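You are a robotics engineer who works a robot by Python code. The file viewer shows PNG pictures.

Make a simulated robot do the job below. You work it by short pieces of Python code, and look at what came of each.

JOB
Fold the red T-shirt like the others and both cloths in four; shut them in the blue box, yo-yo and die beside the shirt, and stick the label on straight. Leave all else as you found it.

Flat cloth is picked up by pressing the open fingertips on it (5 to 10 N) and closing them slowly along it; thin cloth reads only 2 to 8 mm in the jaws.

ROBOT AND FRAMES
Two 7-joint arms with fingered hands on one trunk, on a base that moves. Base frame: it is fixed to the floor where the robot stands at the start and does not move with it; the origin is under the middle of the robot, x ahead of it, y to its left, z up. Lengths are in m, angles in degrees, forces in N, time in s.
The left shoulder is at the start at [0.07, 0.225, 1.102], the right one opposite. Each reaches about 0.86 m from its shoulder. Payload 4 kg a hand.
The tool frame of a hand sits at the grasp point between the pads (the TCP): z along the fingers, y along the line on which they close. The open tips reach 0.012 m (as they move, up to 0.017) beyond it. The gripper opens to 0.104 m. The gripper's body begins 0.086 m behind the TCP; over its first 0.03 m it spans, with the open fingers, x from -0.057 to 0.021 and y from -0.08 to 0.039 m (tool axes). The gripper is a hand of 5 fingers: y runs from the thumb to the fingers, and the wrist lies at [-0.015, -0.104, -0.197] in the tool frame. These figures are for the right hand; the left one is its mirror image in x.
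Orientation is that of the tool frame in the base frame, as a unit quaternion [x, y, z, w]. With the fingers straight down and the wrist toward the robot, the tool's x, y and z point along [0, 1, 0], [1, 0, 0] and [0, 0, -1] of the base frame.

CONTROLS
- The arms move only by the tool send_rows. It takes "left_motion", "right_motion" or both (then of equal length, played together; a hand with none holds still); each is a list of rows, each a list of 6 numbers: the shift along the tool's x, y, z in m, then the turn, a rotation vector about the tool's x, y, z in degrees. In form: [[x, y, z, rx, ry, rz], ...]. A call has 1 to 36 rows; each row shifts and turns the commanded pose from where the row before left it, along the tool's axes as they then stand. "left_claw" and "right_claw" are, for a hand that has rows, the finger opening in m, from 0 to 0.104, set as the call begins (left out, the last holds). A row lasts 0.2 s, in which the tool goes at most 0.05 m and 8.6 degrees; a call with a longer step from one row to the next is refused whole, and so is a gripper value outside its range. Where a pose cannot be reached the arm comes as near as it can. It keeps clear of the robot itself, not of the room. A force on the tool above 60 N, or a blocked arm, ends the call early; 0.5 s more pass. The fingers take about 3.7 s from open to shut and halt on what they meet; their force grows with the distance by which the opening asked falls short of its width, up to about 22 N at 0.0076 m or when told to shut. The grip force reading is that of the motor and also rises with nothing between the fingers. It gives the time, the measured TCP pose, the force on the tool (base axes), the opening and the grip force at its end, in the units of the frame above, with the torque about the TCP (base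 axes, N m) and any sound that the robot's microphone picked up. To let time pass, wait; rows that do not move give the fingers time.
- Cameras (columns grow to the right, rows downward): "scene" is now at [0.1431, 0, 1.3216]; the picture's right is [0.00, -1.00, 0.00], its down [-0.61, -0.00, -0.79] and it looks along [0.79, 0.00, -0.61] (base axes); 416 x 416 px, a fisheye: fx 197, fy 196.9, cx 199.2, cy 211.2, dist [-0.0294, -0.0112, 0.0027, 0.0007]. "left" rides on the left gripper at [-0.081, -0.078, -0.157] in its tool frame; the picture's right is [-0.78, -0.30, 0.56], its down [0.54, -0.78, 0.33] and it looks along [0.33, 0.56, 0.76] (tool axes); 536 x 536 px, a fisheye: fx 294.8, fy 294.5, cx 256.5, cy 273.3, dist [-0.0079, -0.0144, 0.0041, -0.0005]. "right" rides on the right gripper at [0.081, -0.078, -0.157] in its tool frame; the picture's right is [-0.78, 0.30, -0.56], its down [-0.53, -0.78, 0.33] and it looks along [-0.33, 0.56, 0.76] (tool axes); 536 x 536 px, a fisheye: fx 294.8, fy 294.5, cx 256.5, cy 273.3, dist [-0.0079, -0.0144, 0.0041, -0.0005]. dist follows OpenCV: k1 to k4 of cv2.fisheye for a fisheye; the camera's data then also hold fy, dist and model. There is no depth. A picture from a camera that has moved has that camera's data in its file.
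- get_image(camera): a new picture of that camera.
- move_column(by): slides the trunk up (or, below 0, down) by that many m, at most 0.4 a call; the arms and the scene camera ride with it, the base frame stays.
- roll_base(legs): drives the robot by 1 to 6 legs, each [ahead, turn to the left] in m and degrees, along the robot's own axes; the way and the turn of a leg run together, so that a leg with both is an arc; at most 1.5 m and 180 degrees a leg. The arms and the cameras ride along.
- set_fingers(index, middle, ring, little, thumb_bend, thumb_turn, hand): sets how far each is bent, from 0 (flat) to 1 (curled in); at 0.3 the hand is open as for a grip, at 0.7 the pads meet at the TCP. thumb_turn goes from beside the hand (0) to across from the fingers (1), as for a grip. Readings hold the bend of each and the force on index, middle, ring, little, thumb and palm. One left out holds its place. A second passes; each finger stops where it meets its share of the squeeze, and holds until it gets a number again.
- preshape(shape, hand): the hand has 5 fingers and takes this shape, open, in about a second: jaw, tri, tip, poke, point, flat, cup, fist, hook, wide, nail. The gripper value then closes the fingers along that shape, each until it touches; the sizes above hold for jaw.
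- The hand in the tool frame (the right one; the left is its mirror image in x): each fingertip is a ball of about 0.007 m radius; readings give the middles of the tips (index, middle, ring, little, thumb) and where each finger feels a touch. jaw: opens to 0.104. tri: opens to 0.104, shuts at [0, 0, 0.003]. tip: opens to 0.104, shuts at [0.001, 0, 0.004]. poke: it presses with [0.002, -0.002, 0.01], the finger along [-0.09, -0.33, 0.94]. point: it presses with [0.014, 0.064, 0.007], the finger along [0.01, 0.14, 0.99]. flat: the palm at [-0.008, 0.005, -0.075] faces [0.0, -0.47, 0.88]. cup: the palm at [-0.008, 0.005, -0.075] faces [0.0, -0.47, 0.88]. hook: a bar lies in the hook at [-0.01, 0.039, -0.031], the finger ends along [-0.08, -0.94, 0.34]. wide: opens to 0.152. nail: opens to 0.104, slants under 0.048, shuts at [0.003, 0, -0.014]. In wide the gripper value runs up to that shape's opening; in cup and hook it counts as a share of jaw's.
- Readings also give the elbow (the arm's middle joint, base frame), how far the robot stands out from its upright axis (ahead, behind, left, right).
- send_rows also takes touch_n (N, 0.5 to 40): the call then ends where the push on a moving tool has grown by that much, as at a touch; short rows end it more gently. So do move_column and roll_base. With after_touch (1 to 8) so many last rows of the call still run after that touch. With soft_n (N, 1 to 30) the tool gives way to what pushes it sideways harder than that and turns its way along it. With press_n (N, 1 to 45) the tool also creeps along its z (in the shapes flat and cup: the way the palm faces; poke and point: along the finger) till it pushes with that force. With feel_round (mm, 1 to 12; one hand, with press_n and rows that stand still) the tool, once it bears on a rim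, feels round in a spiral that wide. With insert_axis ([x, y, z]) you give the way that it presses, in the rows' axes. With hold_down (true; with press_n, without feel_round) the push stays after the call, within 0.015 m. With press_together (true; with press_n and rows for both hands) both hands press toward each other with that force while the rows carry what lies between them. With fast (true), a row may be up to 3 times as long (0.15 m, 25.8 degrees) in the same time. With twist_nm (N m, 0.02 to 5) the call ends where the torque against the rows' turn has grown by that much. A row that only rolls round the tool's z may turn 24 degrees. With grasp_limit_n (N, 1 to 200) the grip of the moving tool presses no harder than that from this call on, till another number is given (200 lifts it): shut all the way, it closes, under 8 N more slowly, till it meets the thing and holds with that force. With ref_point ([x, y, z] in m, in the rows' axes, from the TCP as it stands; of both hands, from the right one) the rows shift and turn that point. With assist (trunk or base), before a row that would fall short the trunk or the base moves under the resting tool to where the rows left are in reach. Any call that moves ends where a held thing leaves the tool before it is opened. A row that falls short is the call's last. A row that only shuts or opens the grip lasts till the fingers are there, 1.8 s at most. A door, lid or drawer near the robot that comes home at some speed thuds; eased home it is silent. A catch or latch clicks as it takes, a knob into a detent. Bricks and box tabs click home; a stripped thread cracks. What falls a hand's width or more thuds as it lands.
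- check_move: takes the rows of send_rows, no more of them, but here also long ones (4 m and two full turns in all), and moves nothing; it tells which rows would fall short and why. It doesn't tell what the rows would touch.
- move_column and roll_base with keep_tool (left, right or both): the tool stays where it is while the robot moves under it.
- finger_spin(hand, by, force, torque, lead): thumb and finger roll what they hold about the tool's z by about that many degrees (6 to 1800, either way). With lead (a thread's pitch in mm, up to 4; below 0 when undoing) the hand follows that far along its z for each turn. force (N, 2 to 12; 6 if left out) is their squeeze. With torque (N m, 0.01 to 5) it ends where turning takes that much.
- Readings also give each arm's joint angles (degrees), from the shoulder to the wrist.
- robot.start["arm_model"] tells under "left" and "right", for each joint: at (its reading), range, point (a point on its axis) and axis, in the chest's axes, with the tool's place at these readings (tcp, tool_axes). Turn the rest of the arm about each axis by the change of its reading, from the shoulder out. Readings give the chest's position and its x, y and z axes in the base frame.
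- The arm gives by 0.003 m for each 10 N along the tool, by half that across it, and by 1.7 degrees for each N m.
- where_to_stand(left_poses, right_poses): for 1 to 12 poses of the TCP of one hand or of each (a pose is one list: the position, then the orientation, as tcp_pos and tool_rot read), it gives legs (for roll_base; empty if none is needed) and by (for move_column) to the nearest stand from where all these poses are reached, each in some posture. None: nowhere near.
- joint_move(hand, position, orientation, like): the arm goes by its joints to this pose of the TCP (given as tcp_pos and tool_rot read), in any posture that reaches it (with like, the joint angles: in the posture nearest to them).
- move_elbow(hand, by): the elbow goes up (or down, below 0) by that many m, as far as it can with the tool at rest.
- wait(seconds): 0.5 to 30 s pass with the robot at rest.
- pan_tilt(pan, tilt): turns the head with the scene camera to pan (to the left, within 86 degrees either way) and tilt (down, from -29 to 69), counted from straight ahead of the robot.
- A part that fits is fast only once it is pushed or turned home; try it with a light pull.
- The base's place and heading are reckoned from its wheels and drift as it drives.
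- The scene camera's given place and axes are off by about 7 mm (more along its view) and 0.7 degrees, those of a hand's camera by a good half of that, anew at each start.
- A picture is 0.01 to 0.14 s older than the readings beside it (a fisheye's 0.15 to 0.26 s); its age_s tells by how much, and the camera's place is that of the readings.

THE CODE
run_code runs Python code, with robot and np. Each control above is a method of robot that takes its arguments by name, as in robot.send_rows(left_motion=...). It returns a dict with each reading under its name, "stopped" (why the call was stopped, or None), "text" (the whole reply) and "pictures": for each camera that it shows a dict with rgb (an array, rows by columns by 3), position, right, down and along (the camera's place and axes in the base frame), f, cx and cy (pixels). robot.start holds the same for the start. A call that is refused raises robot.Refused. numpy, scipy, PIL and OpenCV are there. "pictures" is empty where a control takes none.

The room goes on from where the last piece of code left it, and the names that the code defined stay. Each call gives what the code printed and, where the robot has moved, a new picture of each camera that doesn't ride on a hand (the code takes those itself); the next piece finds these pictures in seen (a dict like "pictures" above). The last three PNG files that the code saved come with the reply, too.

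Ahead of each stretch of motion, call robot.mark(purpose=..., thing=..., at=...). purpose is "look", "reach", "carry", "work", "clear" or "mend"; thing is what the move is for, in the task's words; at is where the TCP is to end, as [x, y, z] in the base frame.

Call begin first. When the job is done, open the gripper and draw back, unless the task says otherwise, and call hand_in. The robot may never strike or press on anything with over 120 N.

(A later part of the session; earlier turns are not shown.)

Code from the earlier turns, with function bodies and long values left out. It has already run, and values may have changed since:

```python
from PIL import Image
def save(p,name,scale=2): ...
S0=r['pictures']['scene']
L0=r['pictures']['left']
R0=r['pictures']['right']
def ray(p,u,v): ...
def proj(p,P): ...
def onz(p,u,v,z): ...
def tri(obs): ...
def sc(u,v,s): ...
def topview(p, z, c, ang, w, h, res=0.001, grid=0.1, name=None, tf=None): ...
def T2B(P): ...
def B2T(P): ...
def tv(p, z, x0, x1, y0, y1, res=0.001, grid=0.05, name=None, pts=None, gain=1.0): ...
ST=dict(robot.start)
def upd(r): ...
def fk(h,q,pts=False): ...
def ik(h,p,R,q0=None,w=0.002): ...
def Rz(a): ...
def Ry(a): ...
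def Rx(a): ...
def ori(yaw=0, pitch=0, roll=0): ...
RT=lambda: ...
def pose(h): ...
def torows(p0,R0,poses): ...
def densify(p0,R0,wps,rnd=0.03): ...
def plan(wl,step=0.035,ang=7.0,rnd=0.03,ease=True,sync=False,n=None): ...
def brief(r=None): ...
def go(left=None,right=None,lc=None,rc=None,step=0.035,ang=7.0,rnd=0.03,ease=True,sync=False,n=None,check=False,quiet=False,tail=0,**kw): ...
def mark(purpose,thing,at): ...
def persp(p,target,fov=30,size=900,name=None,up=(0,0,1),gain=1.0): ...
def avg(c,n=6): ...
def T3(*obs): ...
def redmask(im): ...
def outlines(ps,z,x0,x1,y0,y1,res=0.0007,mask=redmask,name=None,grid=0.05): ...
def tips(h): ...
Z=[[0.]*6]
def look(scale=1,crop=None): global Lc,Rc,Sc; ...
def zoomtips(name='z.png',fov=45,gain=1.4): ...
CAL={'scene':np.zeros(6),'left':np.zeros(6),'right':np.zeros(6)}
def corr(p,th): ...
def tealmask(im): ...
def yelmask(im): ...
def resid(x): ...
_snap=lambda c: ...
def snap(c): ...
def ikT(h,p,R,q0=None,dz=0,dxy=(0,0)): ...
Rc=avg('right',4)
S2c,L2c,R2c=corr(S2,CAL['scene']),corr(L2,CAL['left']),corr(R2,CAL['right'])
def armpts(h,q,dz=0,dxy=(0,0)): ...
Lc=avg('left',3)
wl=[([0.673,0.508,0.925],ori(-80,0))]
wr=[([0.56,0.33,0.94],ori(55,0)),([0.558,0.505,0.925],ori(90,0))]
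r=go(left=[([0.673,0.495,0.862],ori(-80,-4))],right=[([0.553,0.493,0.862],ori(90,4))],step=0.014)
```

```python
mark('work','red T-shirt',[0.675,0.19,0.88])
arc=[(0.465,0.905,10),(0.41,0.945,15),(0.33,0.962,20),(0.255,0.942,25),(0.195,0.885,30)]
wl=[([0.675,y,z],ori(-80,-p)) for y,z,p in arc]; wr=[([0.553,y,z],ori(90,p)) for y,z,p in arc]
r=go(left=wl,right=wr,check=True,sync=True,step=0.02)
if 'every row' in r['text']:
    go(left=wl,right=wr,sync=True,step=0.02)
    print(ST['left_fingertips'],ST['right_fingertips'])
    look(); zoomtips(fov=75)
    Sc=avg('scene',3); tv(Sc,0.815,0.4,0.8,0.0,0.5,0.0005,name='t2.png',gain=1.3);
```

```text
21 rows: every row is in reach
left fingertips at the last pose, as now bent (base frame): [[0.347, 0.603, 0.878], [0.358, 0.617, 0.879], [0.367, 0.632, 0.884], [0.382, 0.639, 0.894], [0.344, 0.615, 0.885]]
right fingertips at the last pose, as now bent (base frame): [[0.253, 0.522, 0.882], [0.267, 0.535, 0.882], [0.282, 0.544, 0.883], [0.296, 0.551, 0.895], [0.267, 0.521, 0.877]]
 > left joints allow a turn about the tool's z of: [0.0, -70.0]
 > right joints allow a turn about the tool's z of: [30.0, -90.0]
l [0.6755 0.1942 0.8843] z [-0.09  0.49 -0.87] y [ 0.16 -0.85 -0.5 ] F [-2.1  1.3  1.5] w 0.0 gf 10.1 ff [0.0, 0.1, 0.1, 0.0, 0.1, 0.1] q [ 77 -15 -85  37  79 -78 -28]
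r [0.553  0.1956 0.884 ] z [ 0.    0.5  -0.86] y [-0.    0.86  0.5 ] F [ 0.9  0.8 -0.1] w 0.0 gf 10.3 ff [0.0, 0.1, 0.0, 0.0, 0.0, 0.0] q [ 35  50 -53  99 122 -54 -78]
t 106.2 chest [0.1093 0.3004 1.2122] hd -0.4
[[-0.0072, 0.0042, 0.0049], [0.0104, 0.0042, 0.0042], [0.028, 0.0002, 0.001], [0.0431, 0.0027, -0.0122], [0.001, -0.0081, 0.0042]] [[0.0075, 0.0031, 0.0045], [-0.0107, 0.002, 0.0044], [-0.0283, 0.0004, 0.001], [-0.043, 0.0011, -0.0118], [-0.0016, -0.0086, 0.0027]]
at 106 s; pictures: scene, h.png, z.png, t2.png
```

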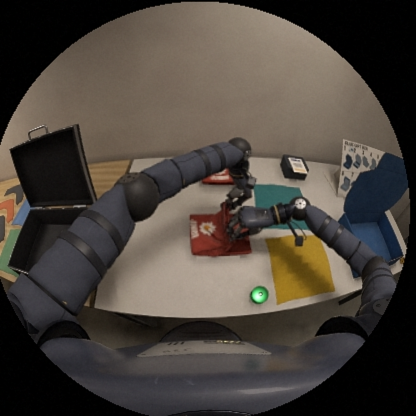

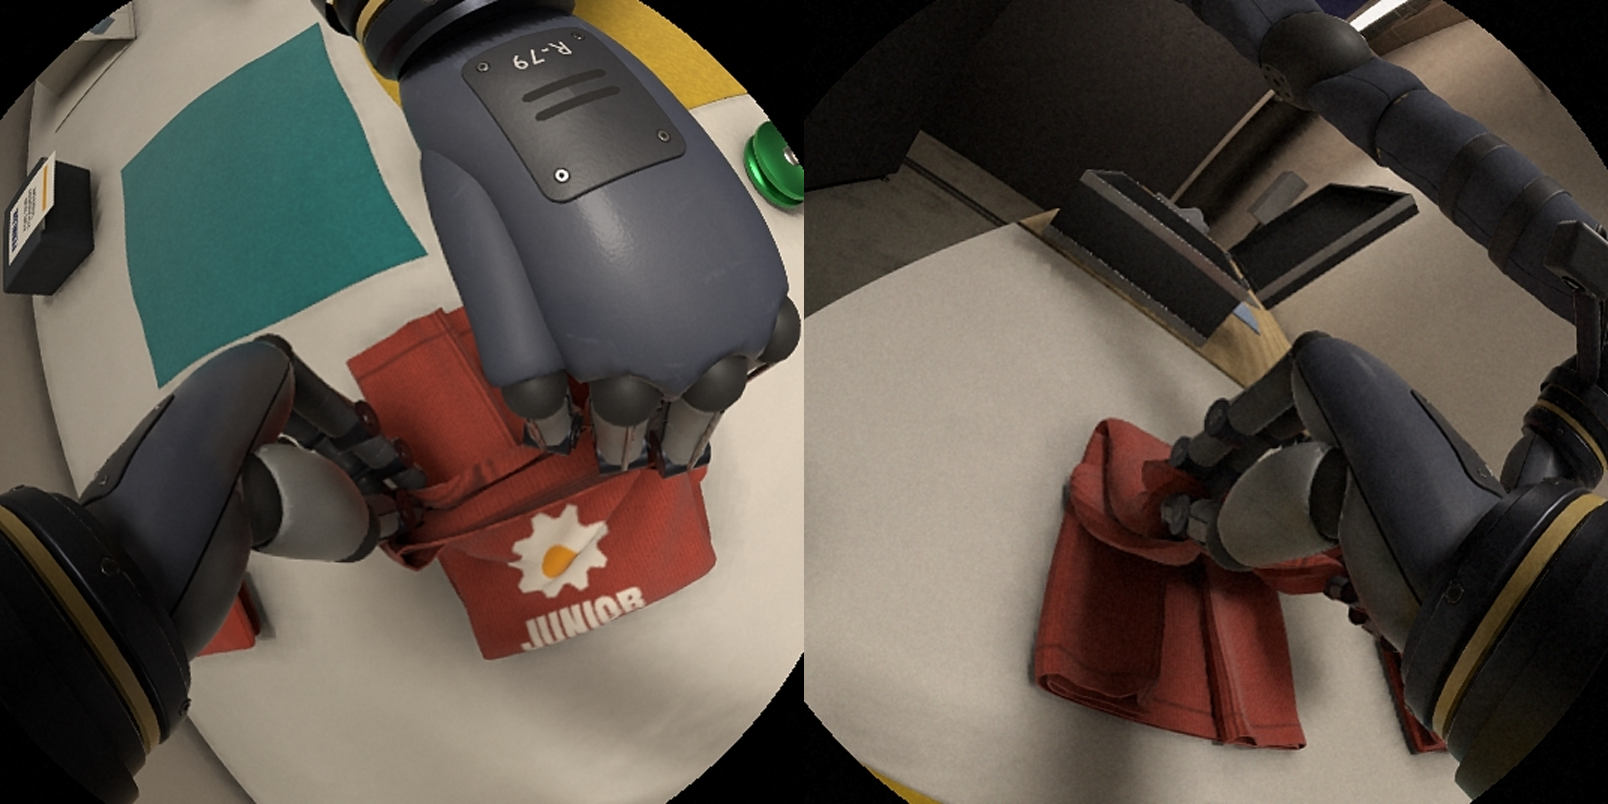

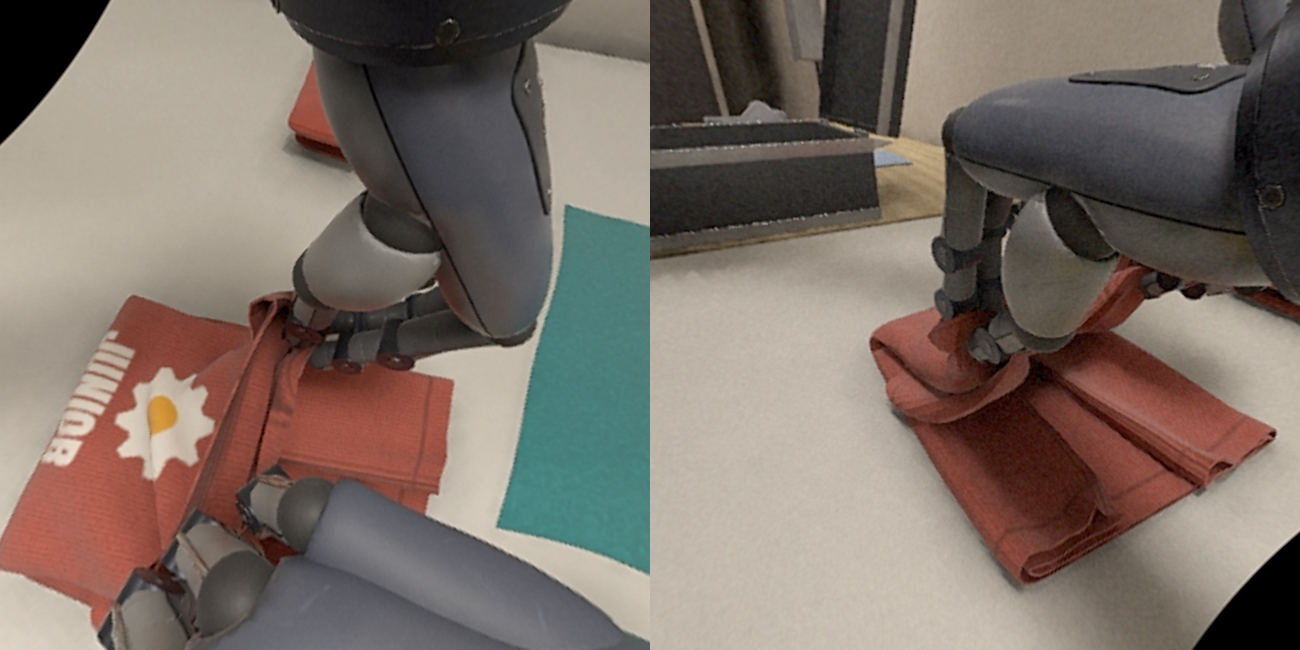

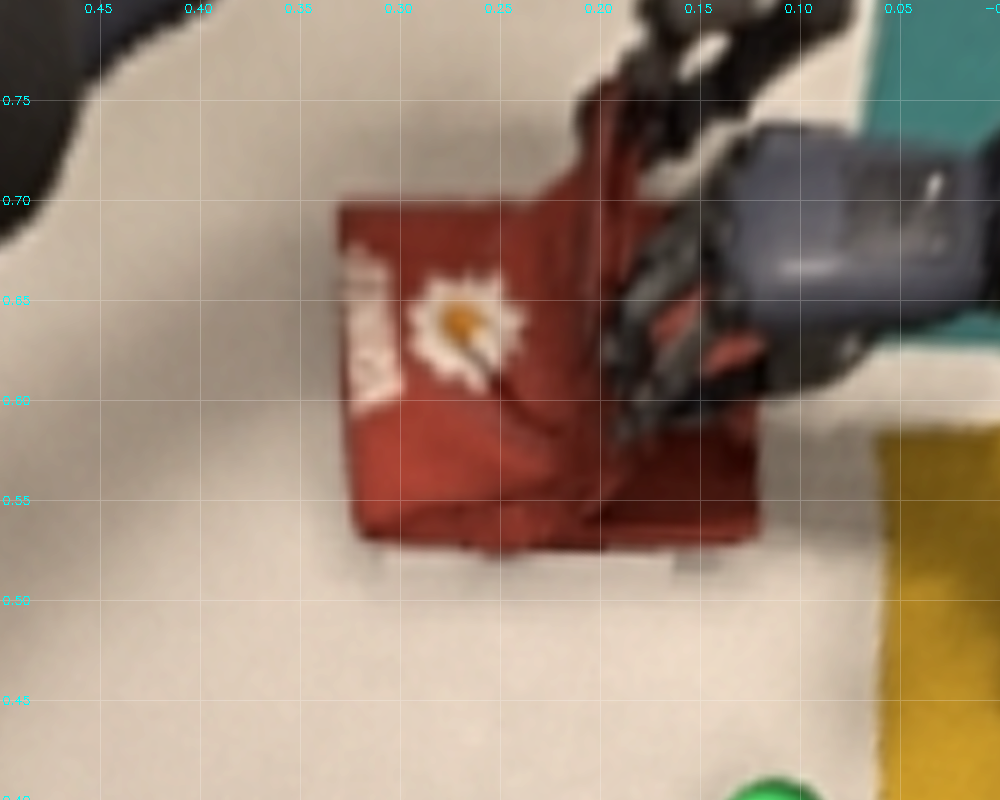

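```python
wl=[([0.678,0.172,0.868],ori(-76,-30)),([0.679,0.160,0.846],ori(-72,-30))]; wr=[([0.553,0.174,0.868],ori(90,32)),([0.553,0.162,0.846],ori(90,33))]
r=go(left=wl,right=wr,check=True,sync=True,step=0.015)
if 'every row' in r['text']:
    go(left=wl,right=wr,sync=True,step=0.015)
    look(); zoomtips(fov=75)
    Sc=avg('scene',3); tv(Sc,0.82,0.4,0.8,0.0,0.5,0.0005,name='t2.png',gain=1.3);
```

```text
6 rows: left hand would fall short: row 3, 4, 5, 6 (row 3: the arm would meet the robot's body; short by 0.007 m and 1.0 degrees; no clear posture reaches the last pose from here; it does with the base 0.1 m ahead and 0.0 to the left; it does with the tool turned by [23.0, -12.0, -15.0] degrees about the base axes; with assist the robot looks for a place from which the rows are in reach)
left fingertips at the last pose, as now bent (base frame): [[0.374, 0.58, 0.84], [0.383, 0.596, 0.841], [0.389, 0.612, 0.845], [0.404, 0.621, 0.856], [0.369, 0.592, 0.847]]
right fingertips at the last pose, as now bent (base frame): [[0.276, 0.498, 0.844], [0.29, 0.511, 0.844], [0.305, 0.52, 0.845], [0.32, 0.526, 0.857], [0.29, 0.497, 0.839]]
at 106 s; pictures: scene
```

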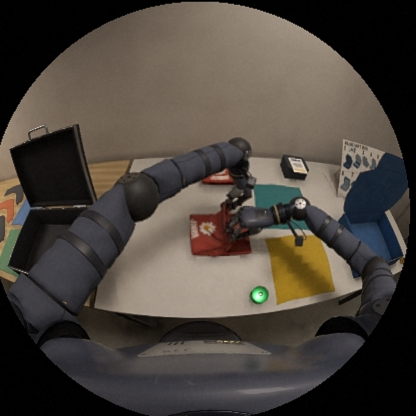

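```python
r=upd(robot.roll_base(legs=[[0,-15]],keep_tool='both')); brief(r)
wl=[([0.678,0.172,0.868],ori(-80,-30)),([0.679,0.160,0.846],ori(-80,-32))]
r=go(left=wl,right=wr,check=True,sync=True,step=0.015)
if 'every row' in r['text']:
    go(left=wl,right=wr,sync=True,step=0.015)
    look(); zoomtips(fov=75)
    Sc=avg('scene',3); tv(Sc,0.82,0.4,0.8,0.0,0.5,0.0005,name='t2.png',gain=1.3);
```

```text
l [0.6752 0.1911 0.8841] z [-0.08  0.5  -0.86] y [ 0.14 -0.85 -0.5 ] F [-1.5 -0.8  0.9] w 0.0 gf 10.3 ff [0.0, 0.1, 0.0, 0.1, 0.0, 0.0] q [ 76  13 -84  65  78 -80 -13]
r [0.5525 0.1925 0.8833] z [ 0.01  0.5  -0.86] y [0.01 0.86 0.5 ] F [-0.2 -1.3 -0.7] w 0.0 gf 9.6 ff [0.0, 0.0, 0.0, 0.0, 0.0, 0.0] q [ 46  29 -60  85 116 -63 -77]
t 109.3 chest [0.1093 0.3001 1.2113] hd -15.8
6 rows: every row is in reach
left fingertips at the last pose, as now bent (base frame): [[0.374, 0.581, 0.84], [0.385, 0.595, 0.841], [0.393, 0.61, 0.845], [0.409, 0.617, 0.855], [0.37, 0.593, 0.847]]
right fingertips at the last pose, as now bent (base frame): [[0.276, 0.499, 0.844], [0.29, 0.511, 0.844], [0.305, 0.521, 0.845], [0.32, 0.527, 0.857], [0.29, 0.497, 0.839]]
 > left joints allow a turn about the tool's z of: [20.0, -100.0]
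 > right joints allow a turn about the tool's z of: [50.0, -90.0]
l [0.6789 0.1599 0.8462] z [-0.09  0.52 -0.85] y [ 0.15 -0.84 -0.53] F [-0.7  0.7  0.7] w 0.0 gf 9.8 ff [0.1, 0.1, 0.1, 0.0, 0.1, 0.0] q [ 73   4 -85  51  76 -77 -17]
r [0.5537 0.1622 0.8457] z [ 0.    0.55 -0.84] y [0.   0.84 0.55] F [-0.8 -0.3  1. ] w 0.0 gf 10.5 ff [0.1, 0.0, 0.0, 0.0, 0.1, 0.0] q [ 42  29 -57  76 120 -68 -88]
t 111.3 chest [0.1093 0.3    1.2113] hd -15.8
at 115 s; pictures: scene, h.png, z.png, t2.png
```

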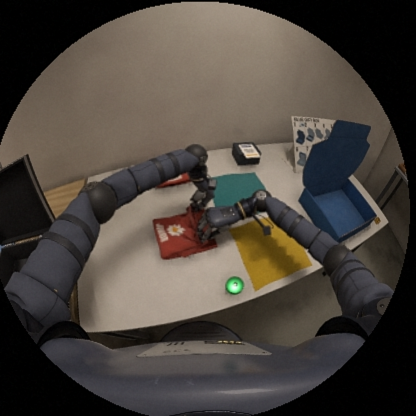

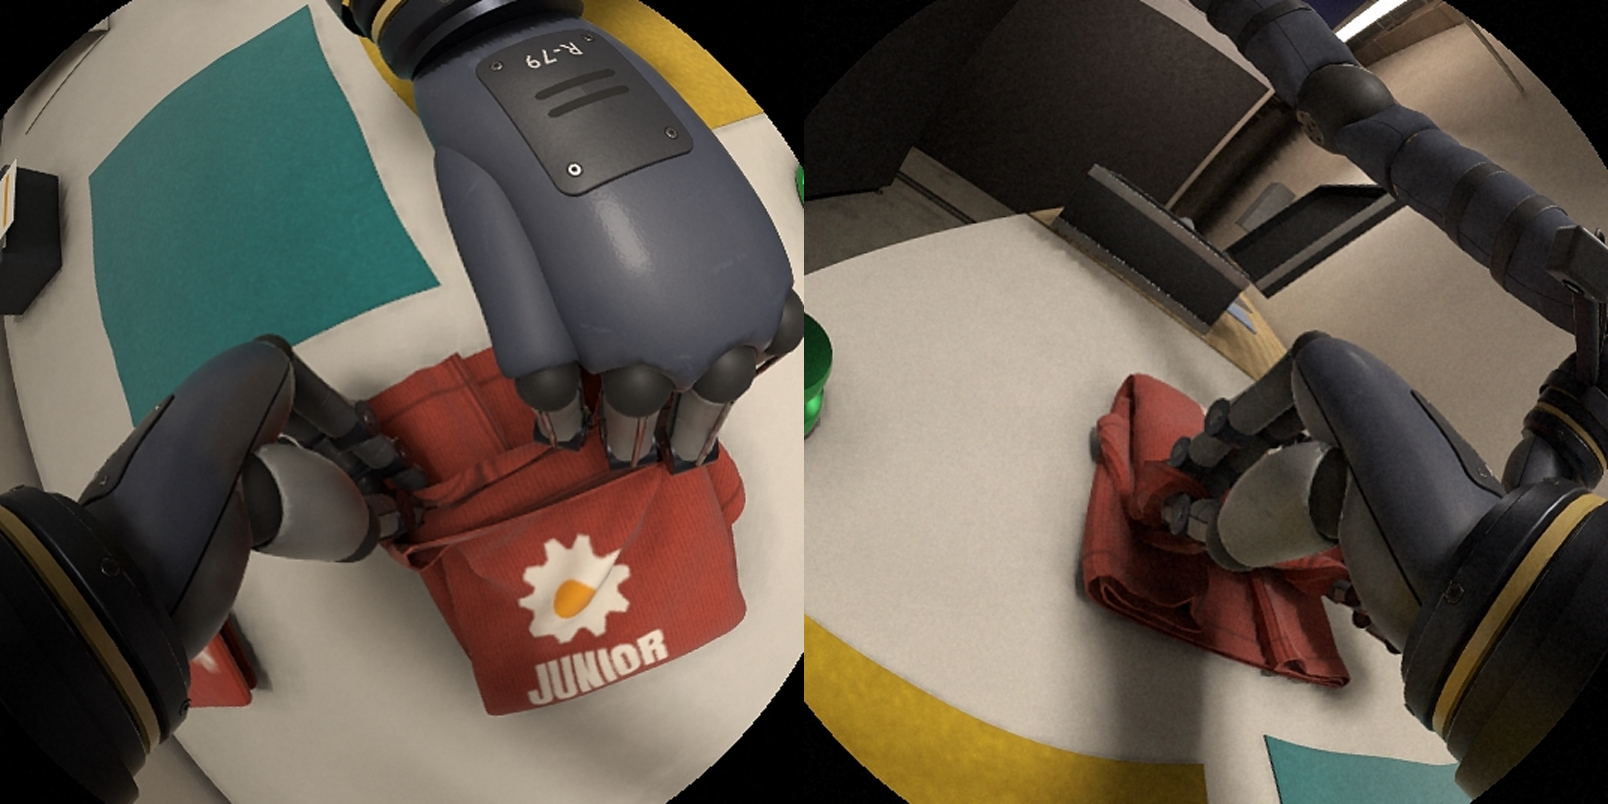

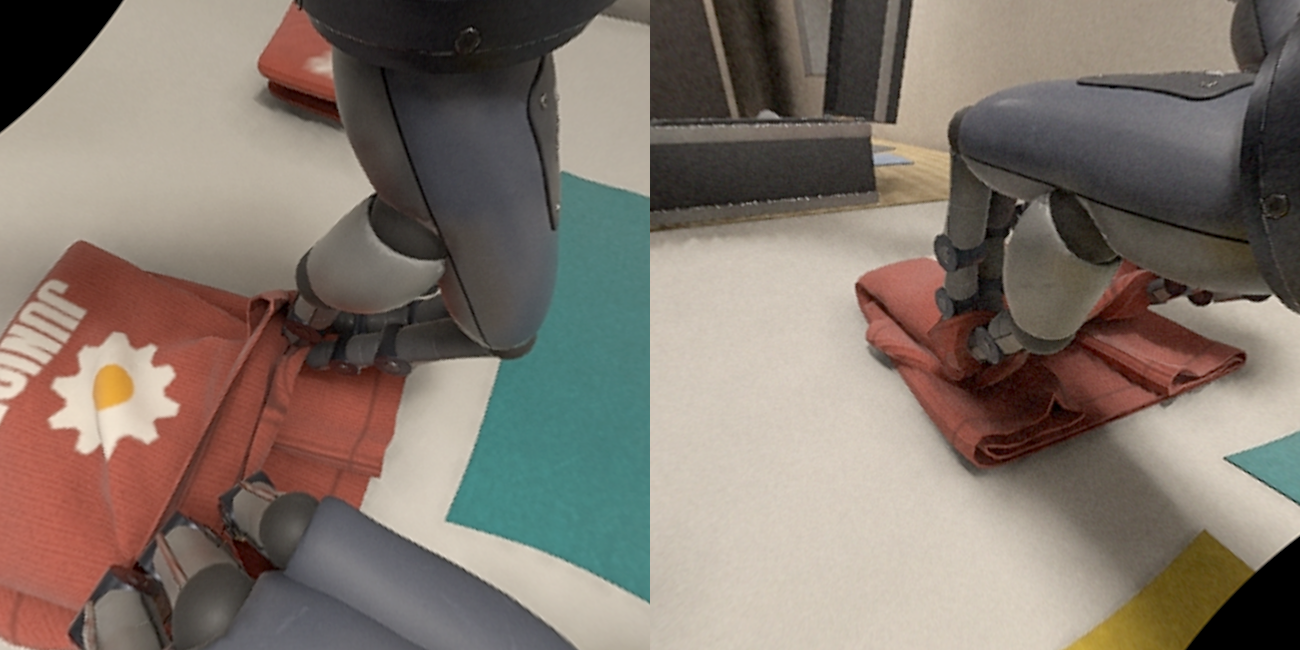

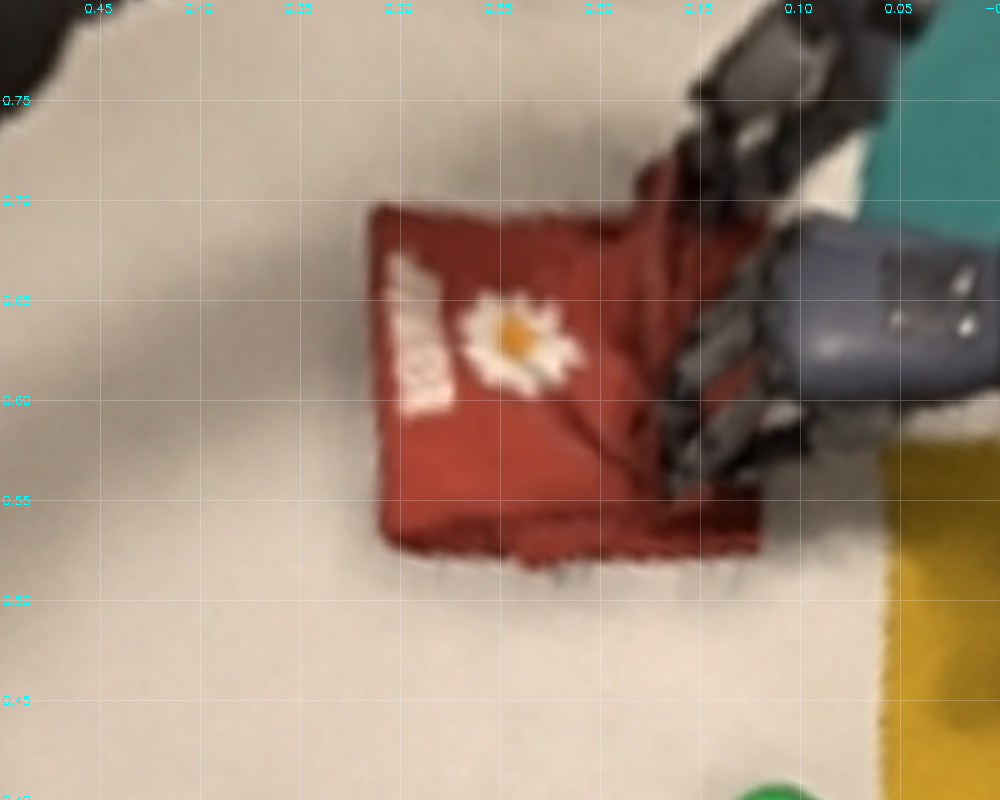

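```python
mark('clear','red T-shirt',[0.675,0.08,0.92])
go(left=[([0.679,0.153,0.846],ori(-80,-22))],right=[([0.553,0.155,0.845],ori(90,25))],n=5,lc=0.03,rc=0.03,quiet=True)
look(); zoomtips(fov=75,name='z0.png')
wl=[([0.678,0.135,0.843],ori(-80,-3)),([0.676,0.075,0.843],ori(-75,10)),([0.68,0.075,0.92],ori(-60,10))]
wr=[([0.555,0.135,0.841],ori(90,10)),([0.557,0.075,0.838],ori(90,0)),([0.54,0.03,0.92],ori(70,0))]
r=go(left=wl,right=wr,check=True,sync=True,step=0.018,rnd=0.015)
if 'every row' in r['text']:
    go(left=wl,right=wr,sync=True,step=0.018,rnd=0.015)
    look()
    Sc=avg('scene',3); tv(Sc,0.82,0.4,0.8,0.0,0.5,0.0005,name='t2.png',gain=1.3);
```

```text
14 rows: every row is in reach
left fingertips at the last pose, as now bent (base frame): [[0.456, 0.514, 0.92], [0.461, 0.53, 0.92], [0.466, 0.545, 0.923], [0.47, 0.561, 0.936], [0.415, 0.532, 0.913]]
right fingertips at the last pose, as now bent (base frame): [[0.353, 0.415, 0.916], [0.369, 0.421, 0.916], [0.383, 0.428, 0.92], [0.396, 0.435, 0.931], [0.377, 0.375, 0.917]]
 > left joints allow a turn about the tool's z of: [90.0, -110.0]
 > right joints allow a turn about the tool's z of: [180.0, -150.0]
l [0.6797 0.0748 0.9197] z [ 0.09 -0.15 -0.98] y [ 0.49 -0.85  0.18] F [ 0.4 -0.6 -0.3] w 0.0281 gf 0.1 ff [0.0, 0.0, 0.0, 0.0, 0.1, 0.0] q [ 64  18 -73  84  48 -51  22]
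r [0.5399 0.0297 0.9194] z [-0. -0. -1.] y [ 0.34  0.94 -0.  ] F [-0.2  0.8 -1. ] w 0.031 gf 0.0 ff [0.1, 0.0, 0.1, 0.0, 0.0, 0.1] q [ 60  50 -66 102  96 -65 -43]
t 122.6 chest [0.1093 0.3001 1.2106] hd -15.8
at 123 s; pictures: scene, z0.png, h.png, t2.png
```

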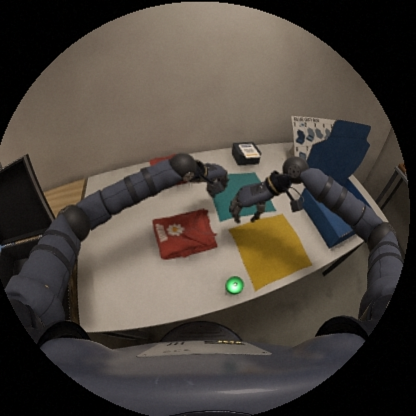

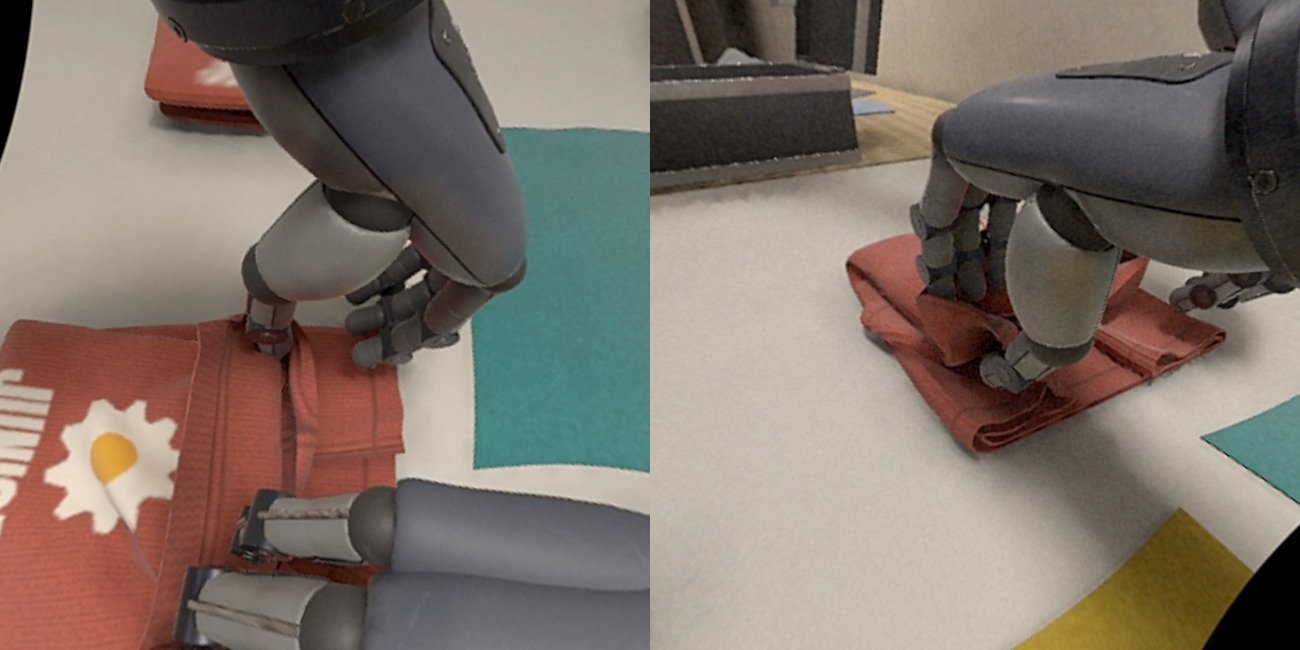

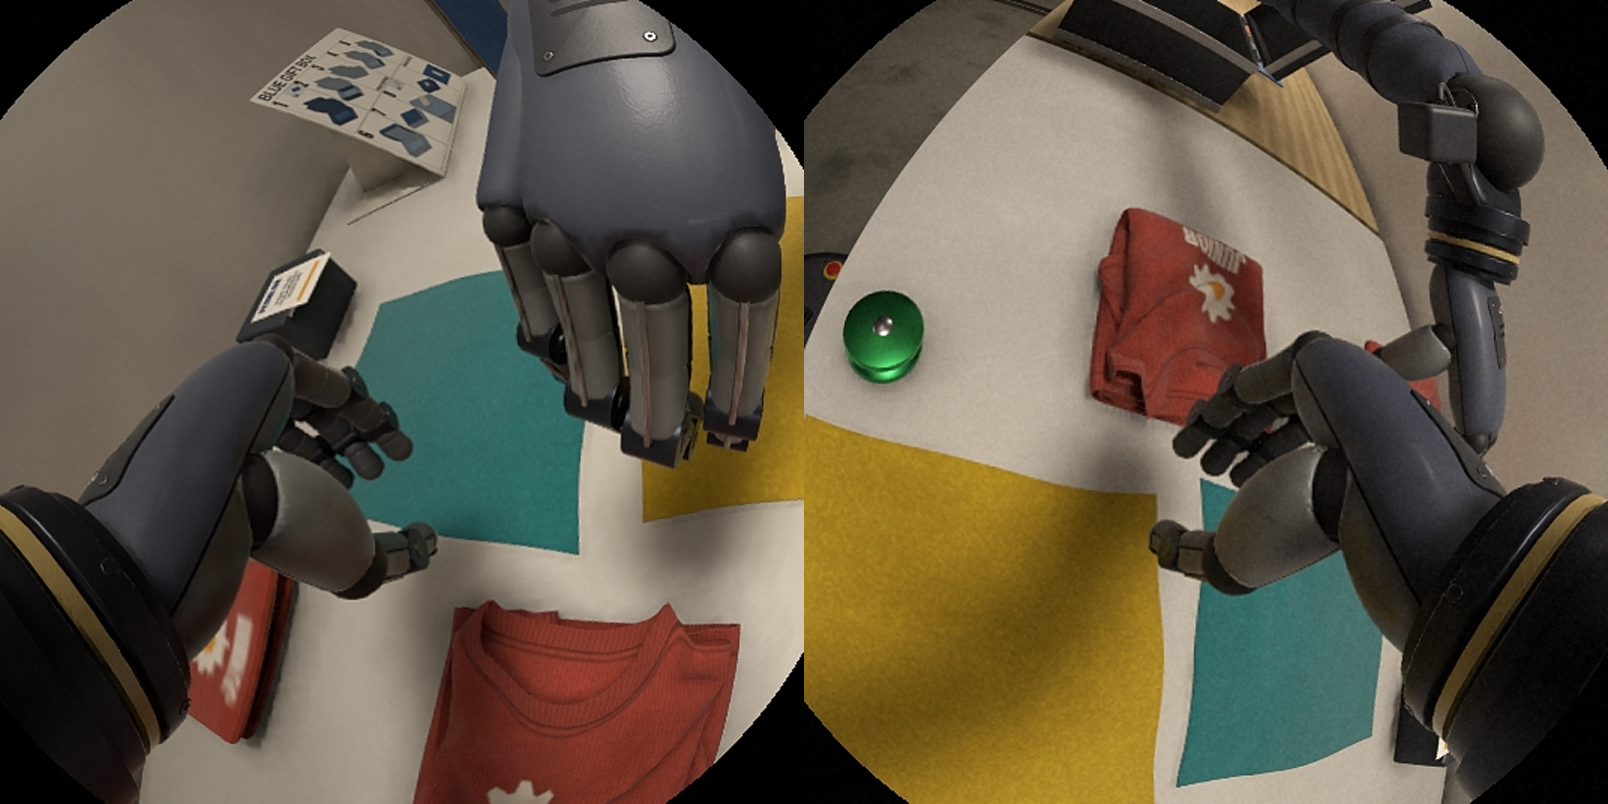

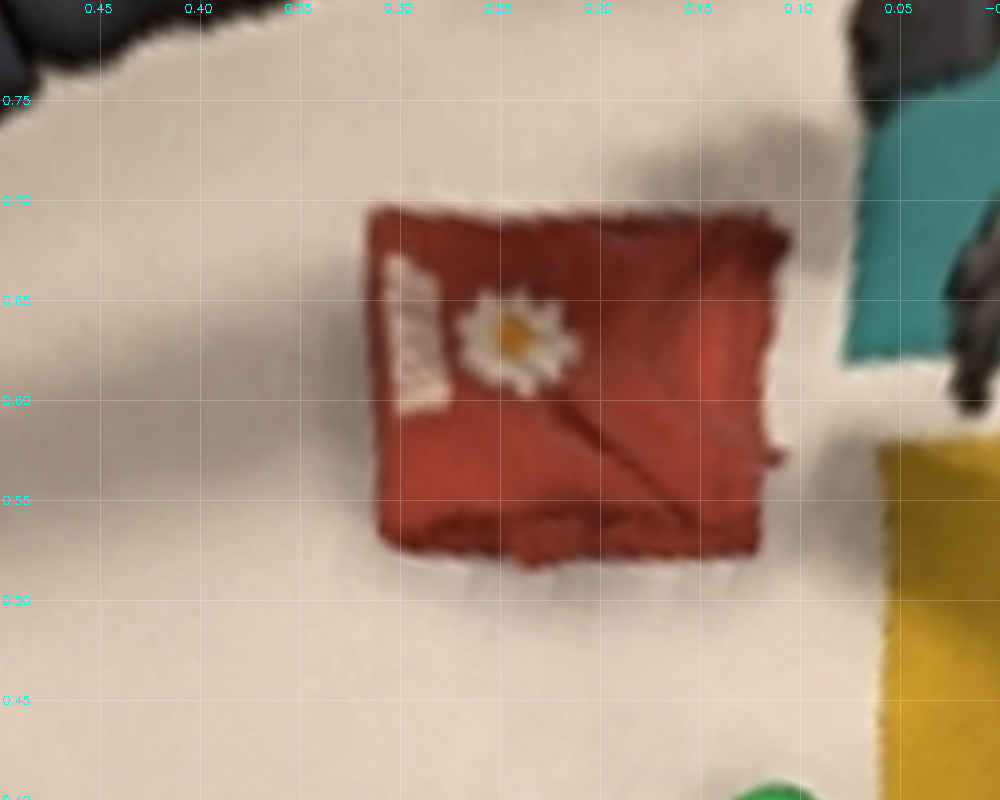

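```python
Lc=avg('left',10); Rc=avg('right',4)
c=persp(Rc,[0.60,0.21,0.815],50,750,gain=1.5)['rgb'];d=persp(Lc,[0.61,0.17,0.815],55,750,gain=1.5,up=(0,-1,0))['rgb']
Image.fromarray(np.hstack([c,d])).save('z.png')
persp(Lc,[0.93,-0.56,0.93],30,1100,'p.png',gain=1.3);
persp(Lc,[0.99,-0.2,0.85],26,700,'p2.png',gain=1.3);
```

```text
at 123 s; pictures: z.png, p.png, p2.png
```

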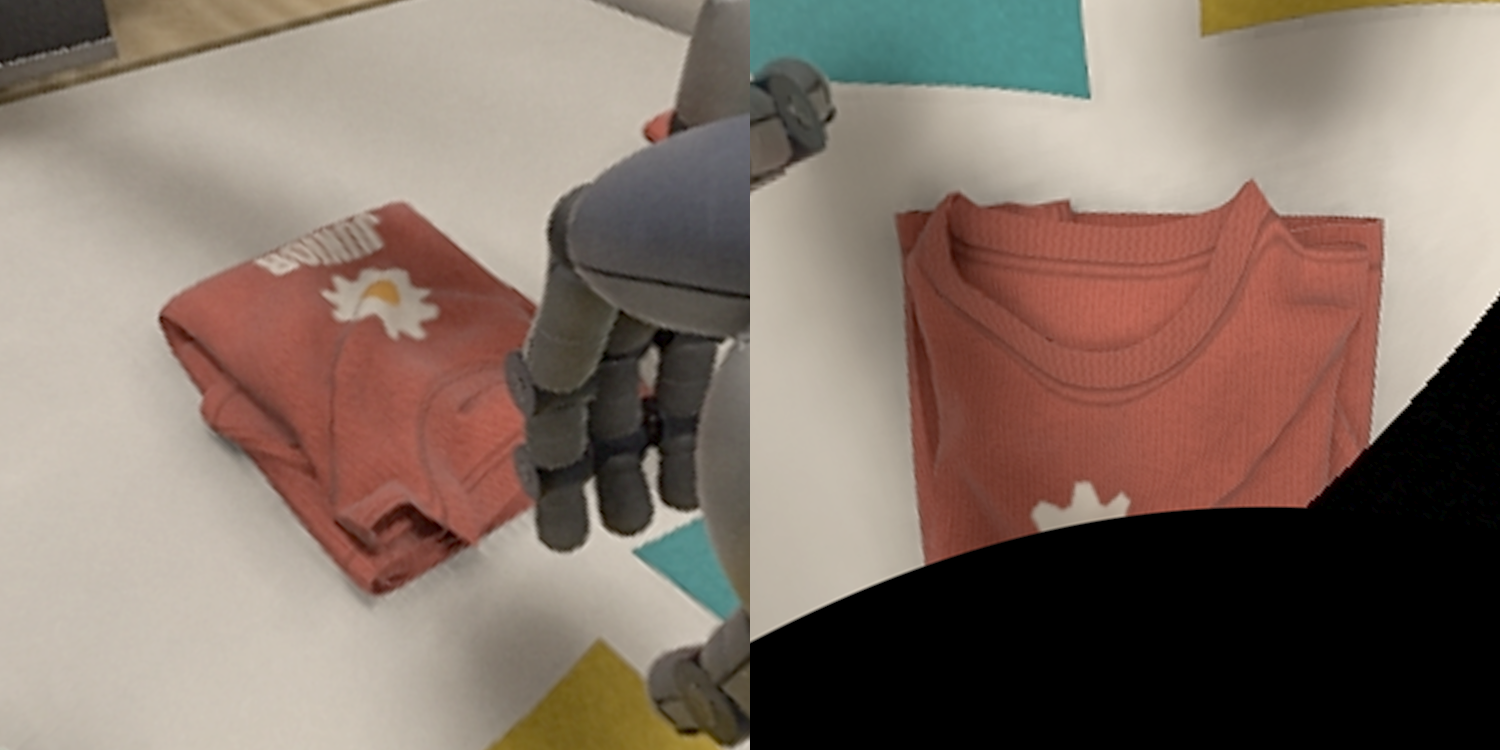

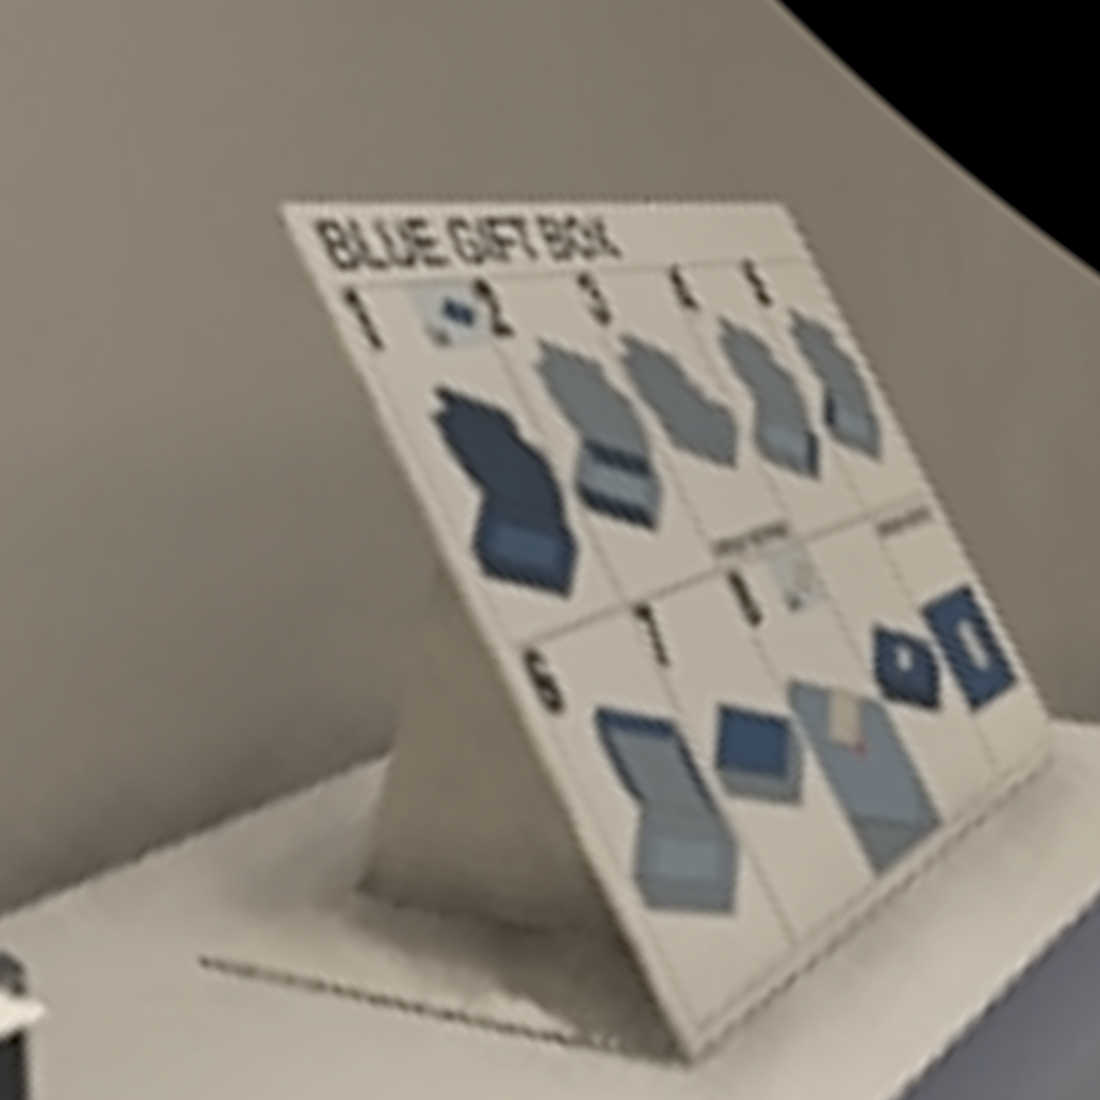

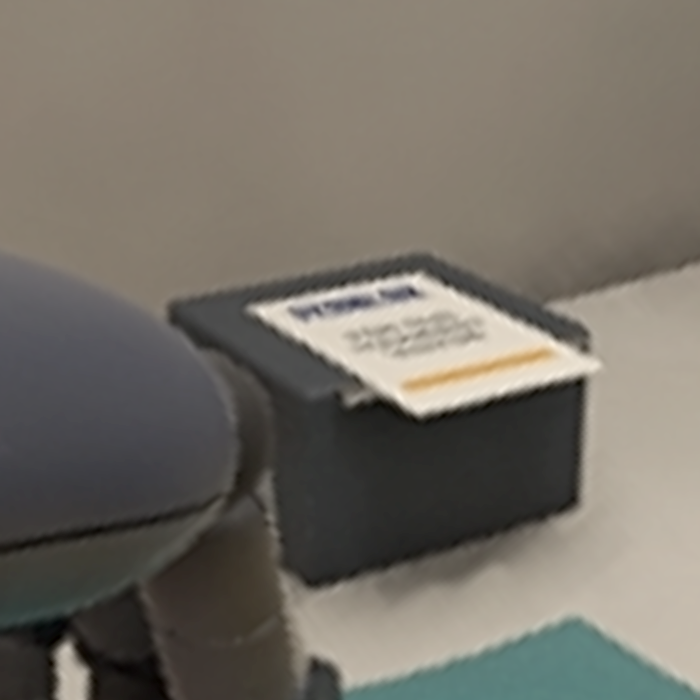

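```python
S0c,L0c,R0c=corr(S0,CAL['scene']),corr(L0,CAL['left']),corr(R0,CAL['right'])
print('FL bottom',T3((S0c,472,697,2.5),(R0c,70,411,2),(R2c,585,986,2)))
print('FL top',T3((S0c,470,657,2.5),(R0c,63,332,2),(R2c,642,1002,2)))
print('FR top',T3((S0c,644,523,2.5),(R0c,541,337,2)))
print('BL top',T3((L0c,585,405,2),(R0c,103,102,2),(R2c,702,762,2)))
print('BR top',T3((L0c,712,56,2),(R0c,452,143,2)))
print('BR floor',T3((L0c,746,130,2),(R0c,414,196,2)))
print('lid L',T3((S0c,272,417,2.5),(L0c,72,220,2)))
print('lid R',T3((S0c,549,333,2.5),(R0c,633,14,2)))
print('die',T3((S0c,670,534,2.5),(R0c,572,390,2)))
Sc=avg('scene',6)
a=tv(R0c,0.885,0.3,0.75,-0.8,-0.22,0.0008,0.05,gain=1.6); b=tv(R0c,0.803,0.3,0.75,-0.8,-0.22,0.0008,0.05,gain=1.6)
c=tv(L0c,0.885,0.3,0.75,-0.8,-0.22,0.0008,0.05,gain=1.6); d=tv(L0c,0.803,0.3,0.75,-0.8,-0.22,0.0008,0.05,gain=1.6)
Image.fromarray(np.vstack([np.hstack([a,b]),np.hstack([c,d])])).save('t.png')
persp(Sc,[0.58,-0.49,0.98],50,1000,'p.png',gain=1.6);
```

```text
FL bottom (array([ 0.3722, -0.3132,  0.801 ]), [[0.0, -0.1], [0.3, -0.6], [-0.5, 0.2]])
FL top (array([ 0.3723, -0.3131,  0.8841]), [[-0.5, -0.5], [1.0, -0.0], [-0.8, 0.6]])
FR top (array([ 0.3711, -0.6663,  0.8839]), [[0.0, -0.1], [-0.2, 0.1]])
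BL top (array([ 0.6349, -0.3132,  0.8839]), [[-2.1, -1.2], [0.6, -0.7], [-1.5, 0.9]])
BR top (array([ 0.6297, -0.6619,  0.8863]), [[-0.6, -0.7], [-0.5, 0.6]])
BR floor (array([ 0.6312, -0.662 ,  0.8038]), [[-0.4, -0.6], [-0.4, 0.4]])
lid L (array([ 0.6432, -0.2538,  1.1066]), [[-0.7, 0.1], [2.5, -3.3]])
lid R (array([ 0.6256, -0.7239,  1.1109]), [[-0.0, 0.0], [0.1, -0.0]])
die (array([ 0.3545, -0.7437,  0.8294]), [[-0.0, 0.0], [0.0, -0.0]])
at 123 s; pictures: t.png, p.png
```

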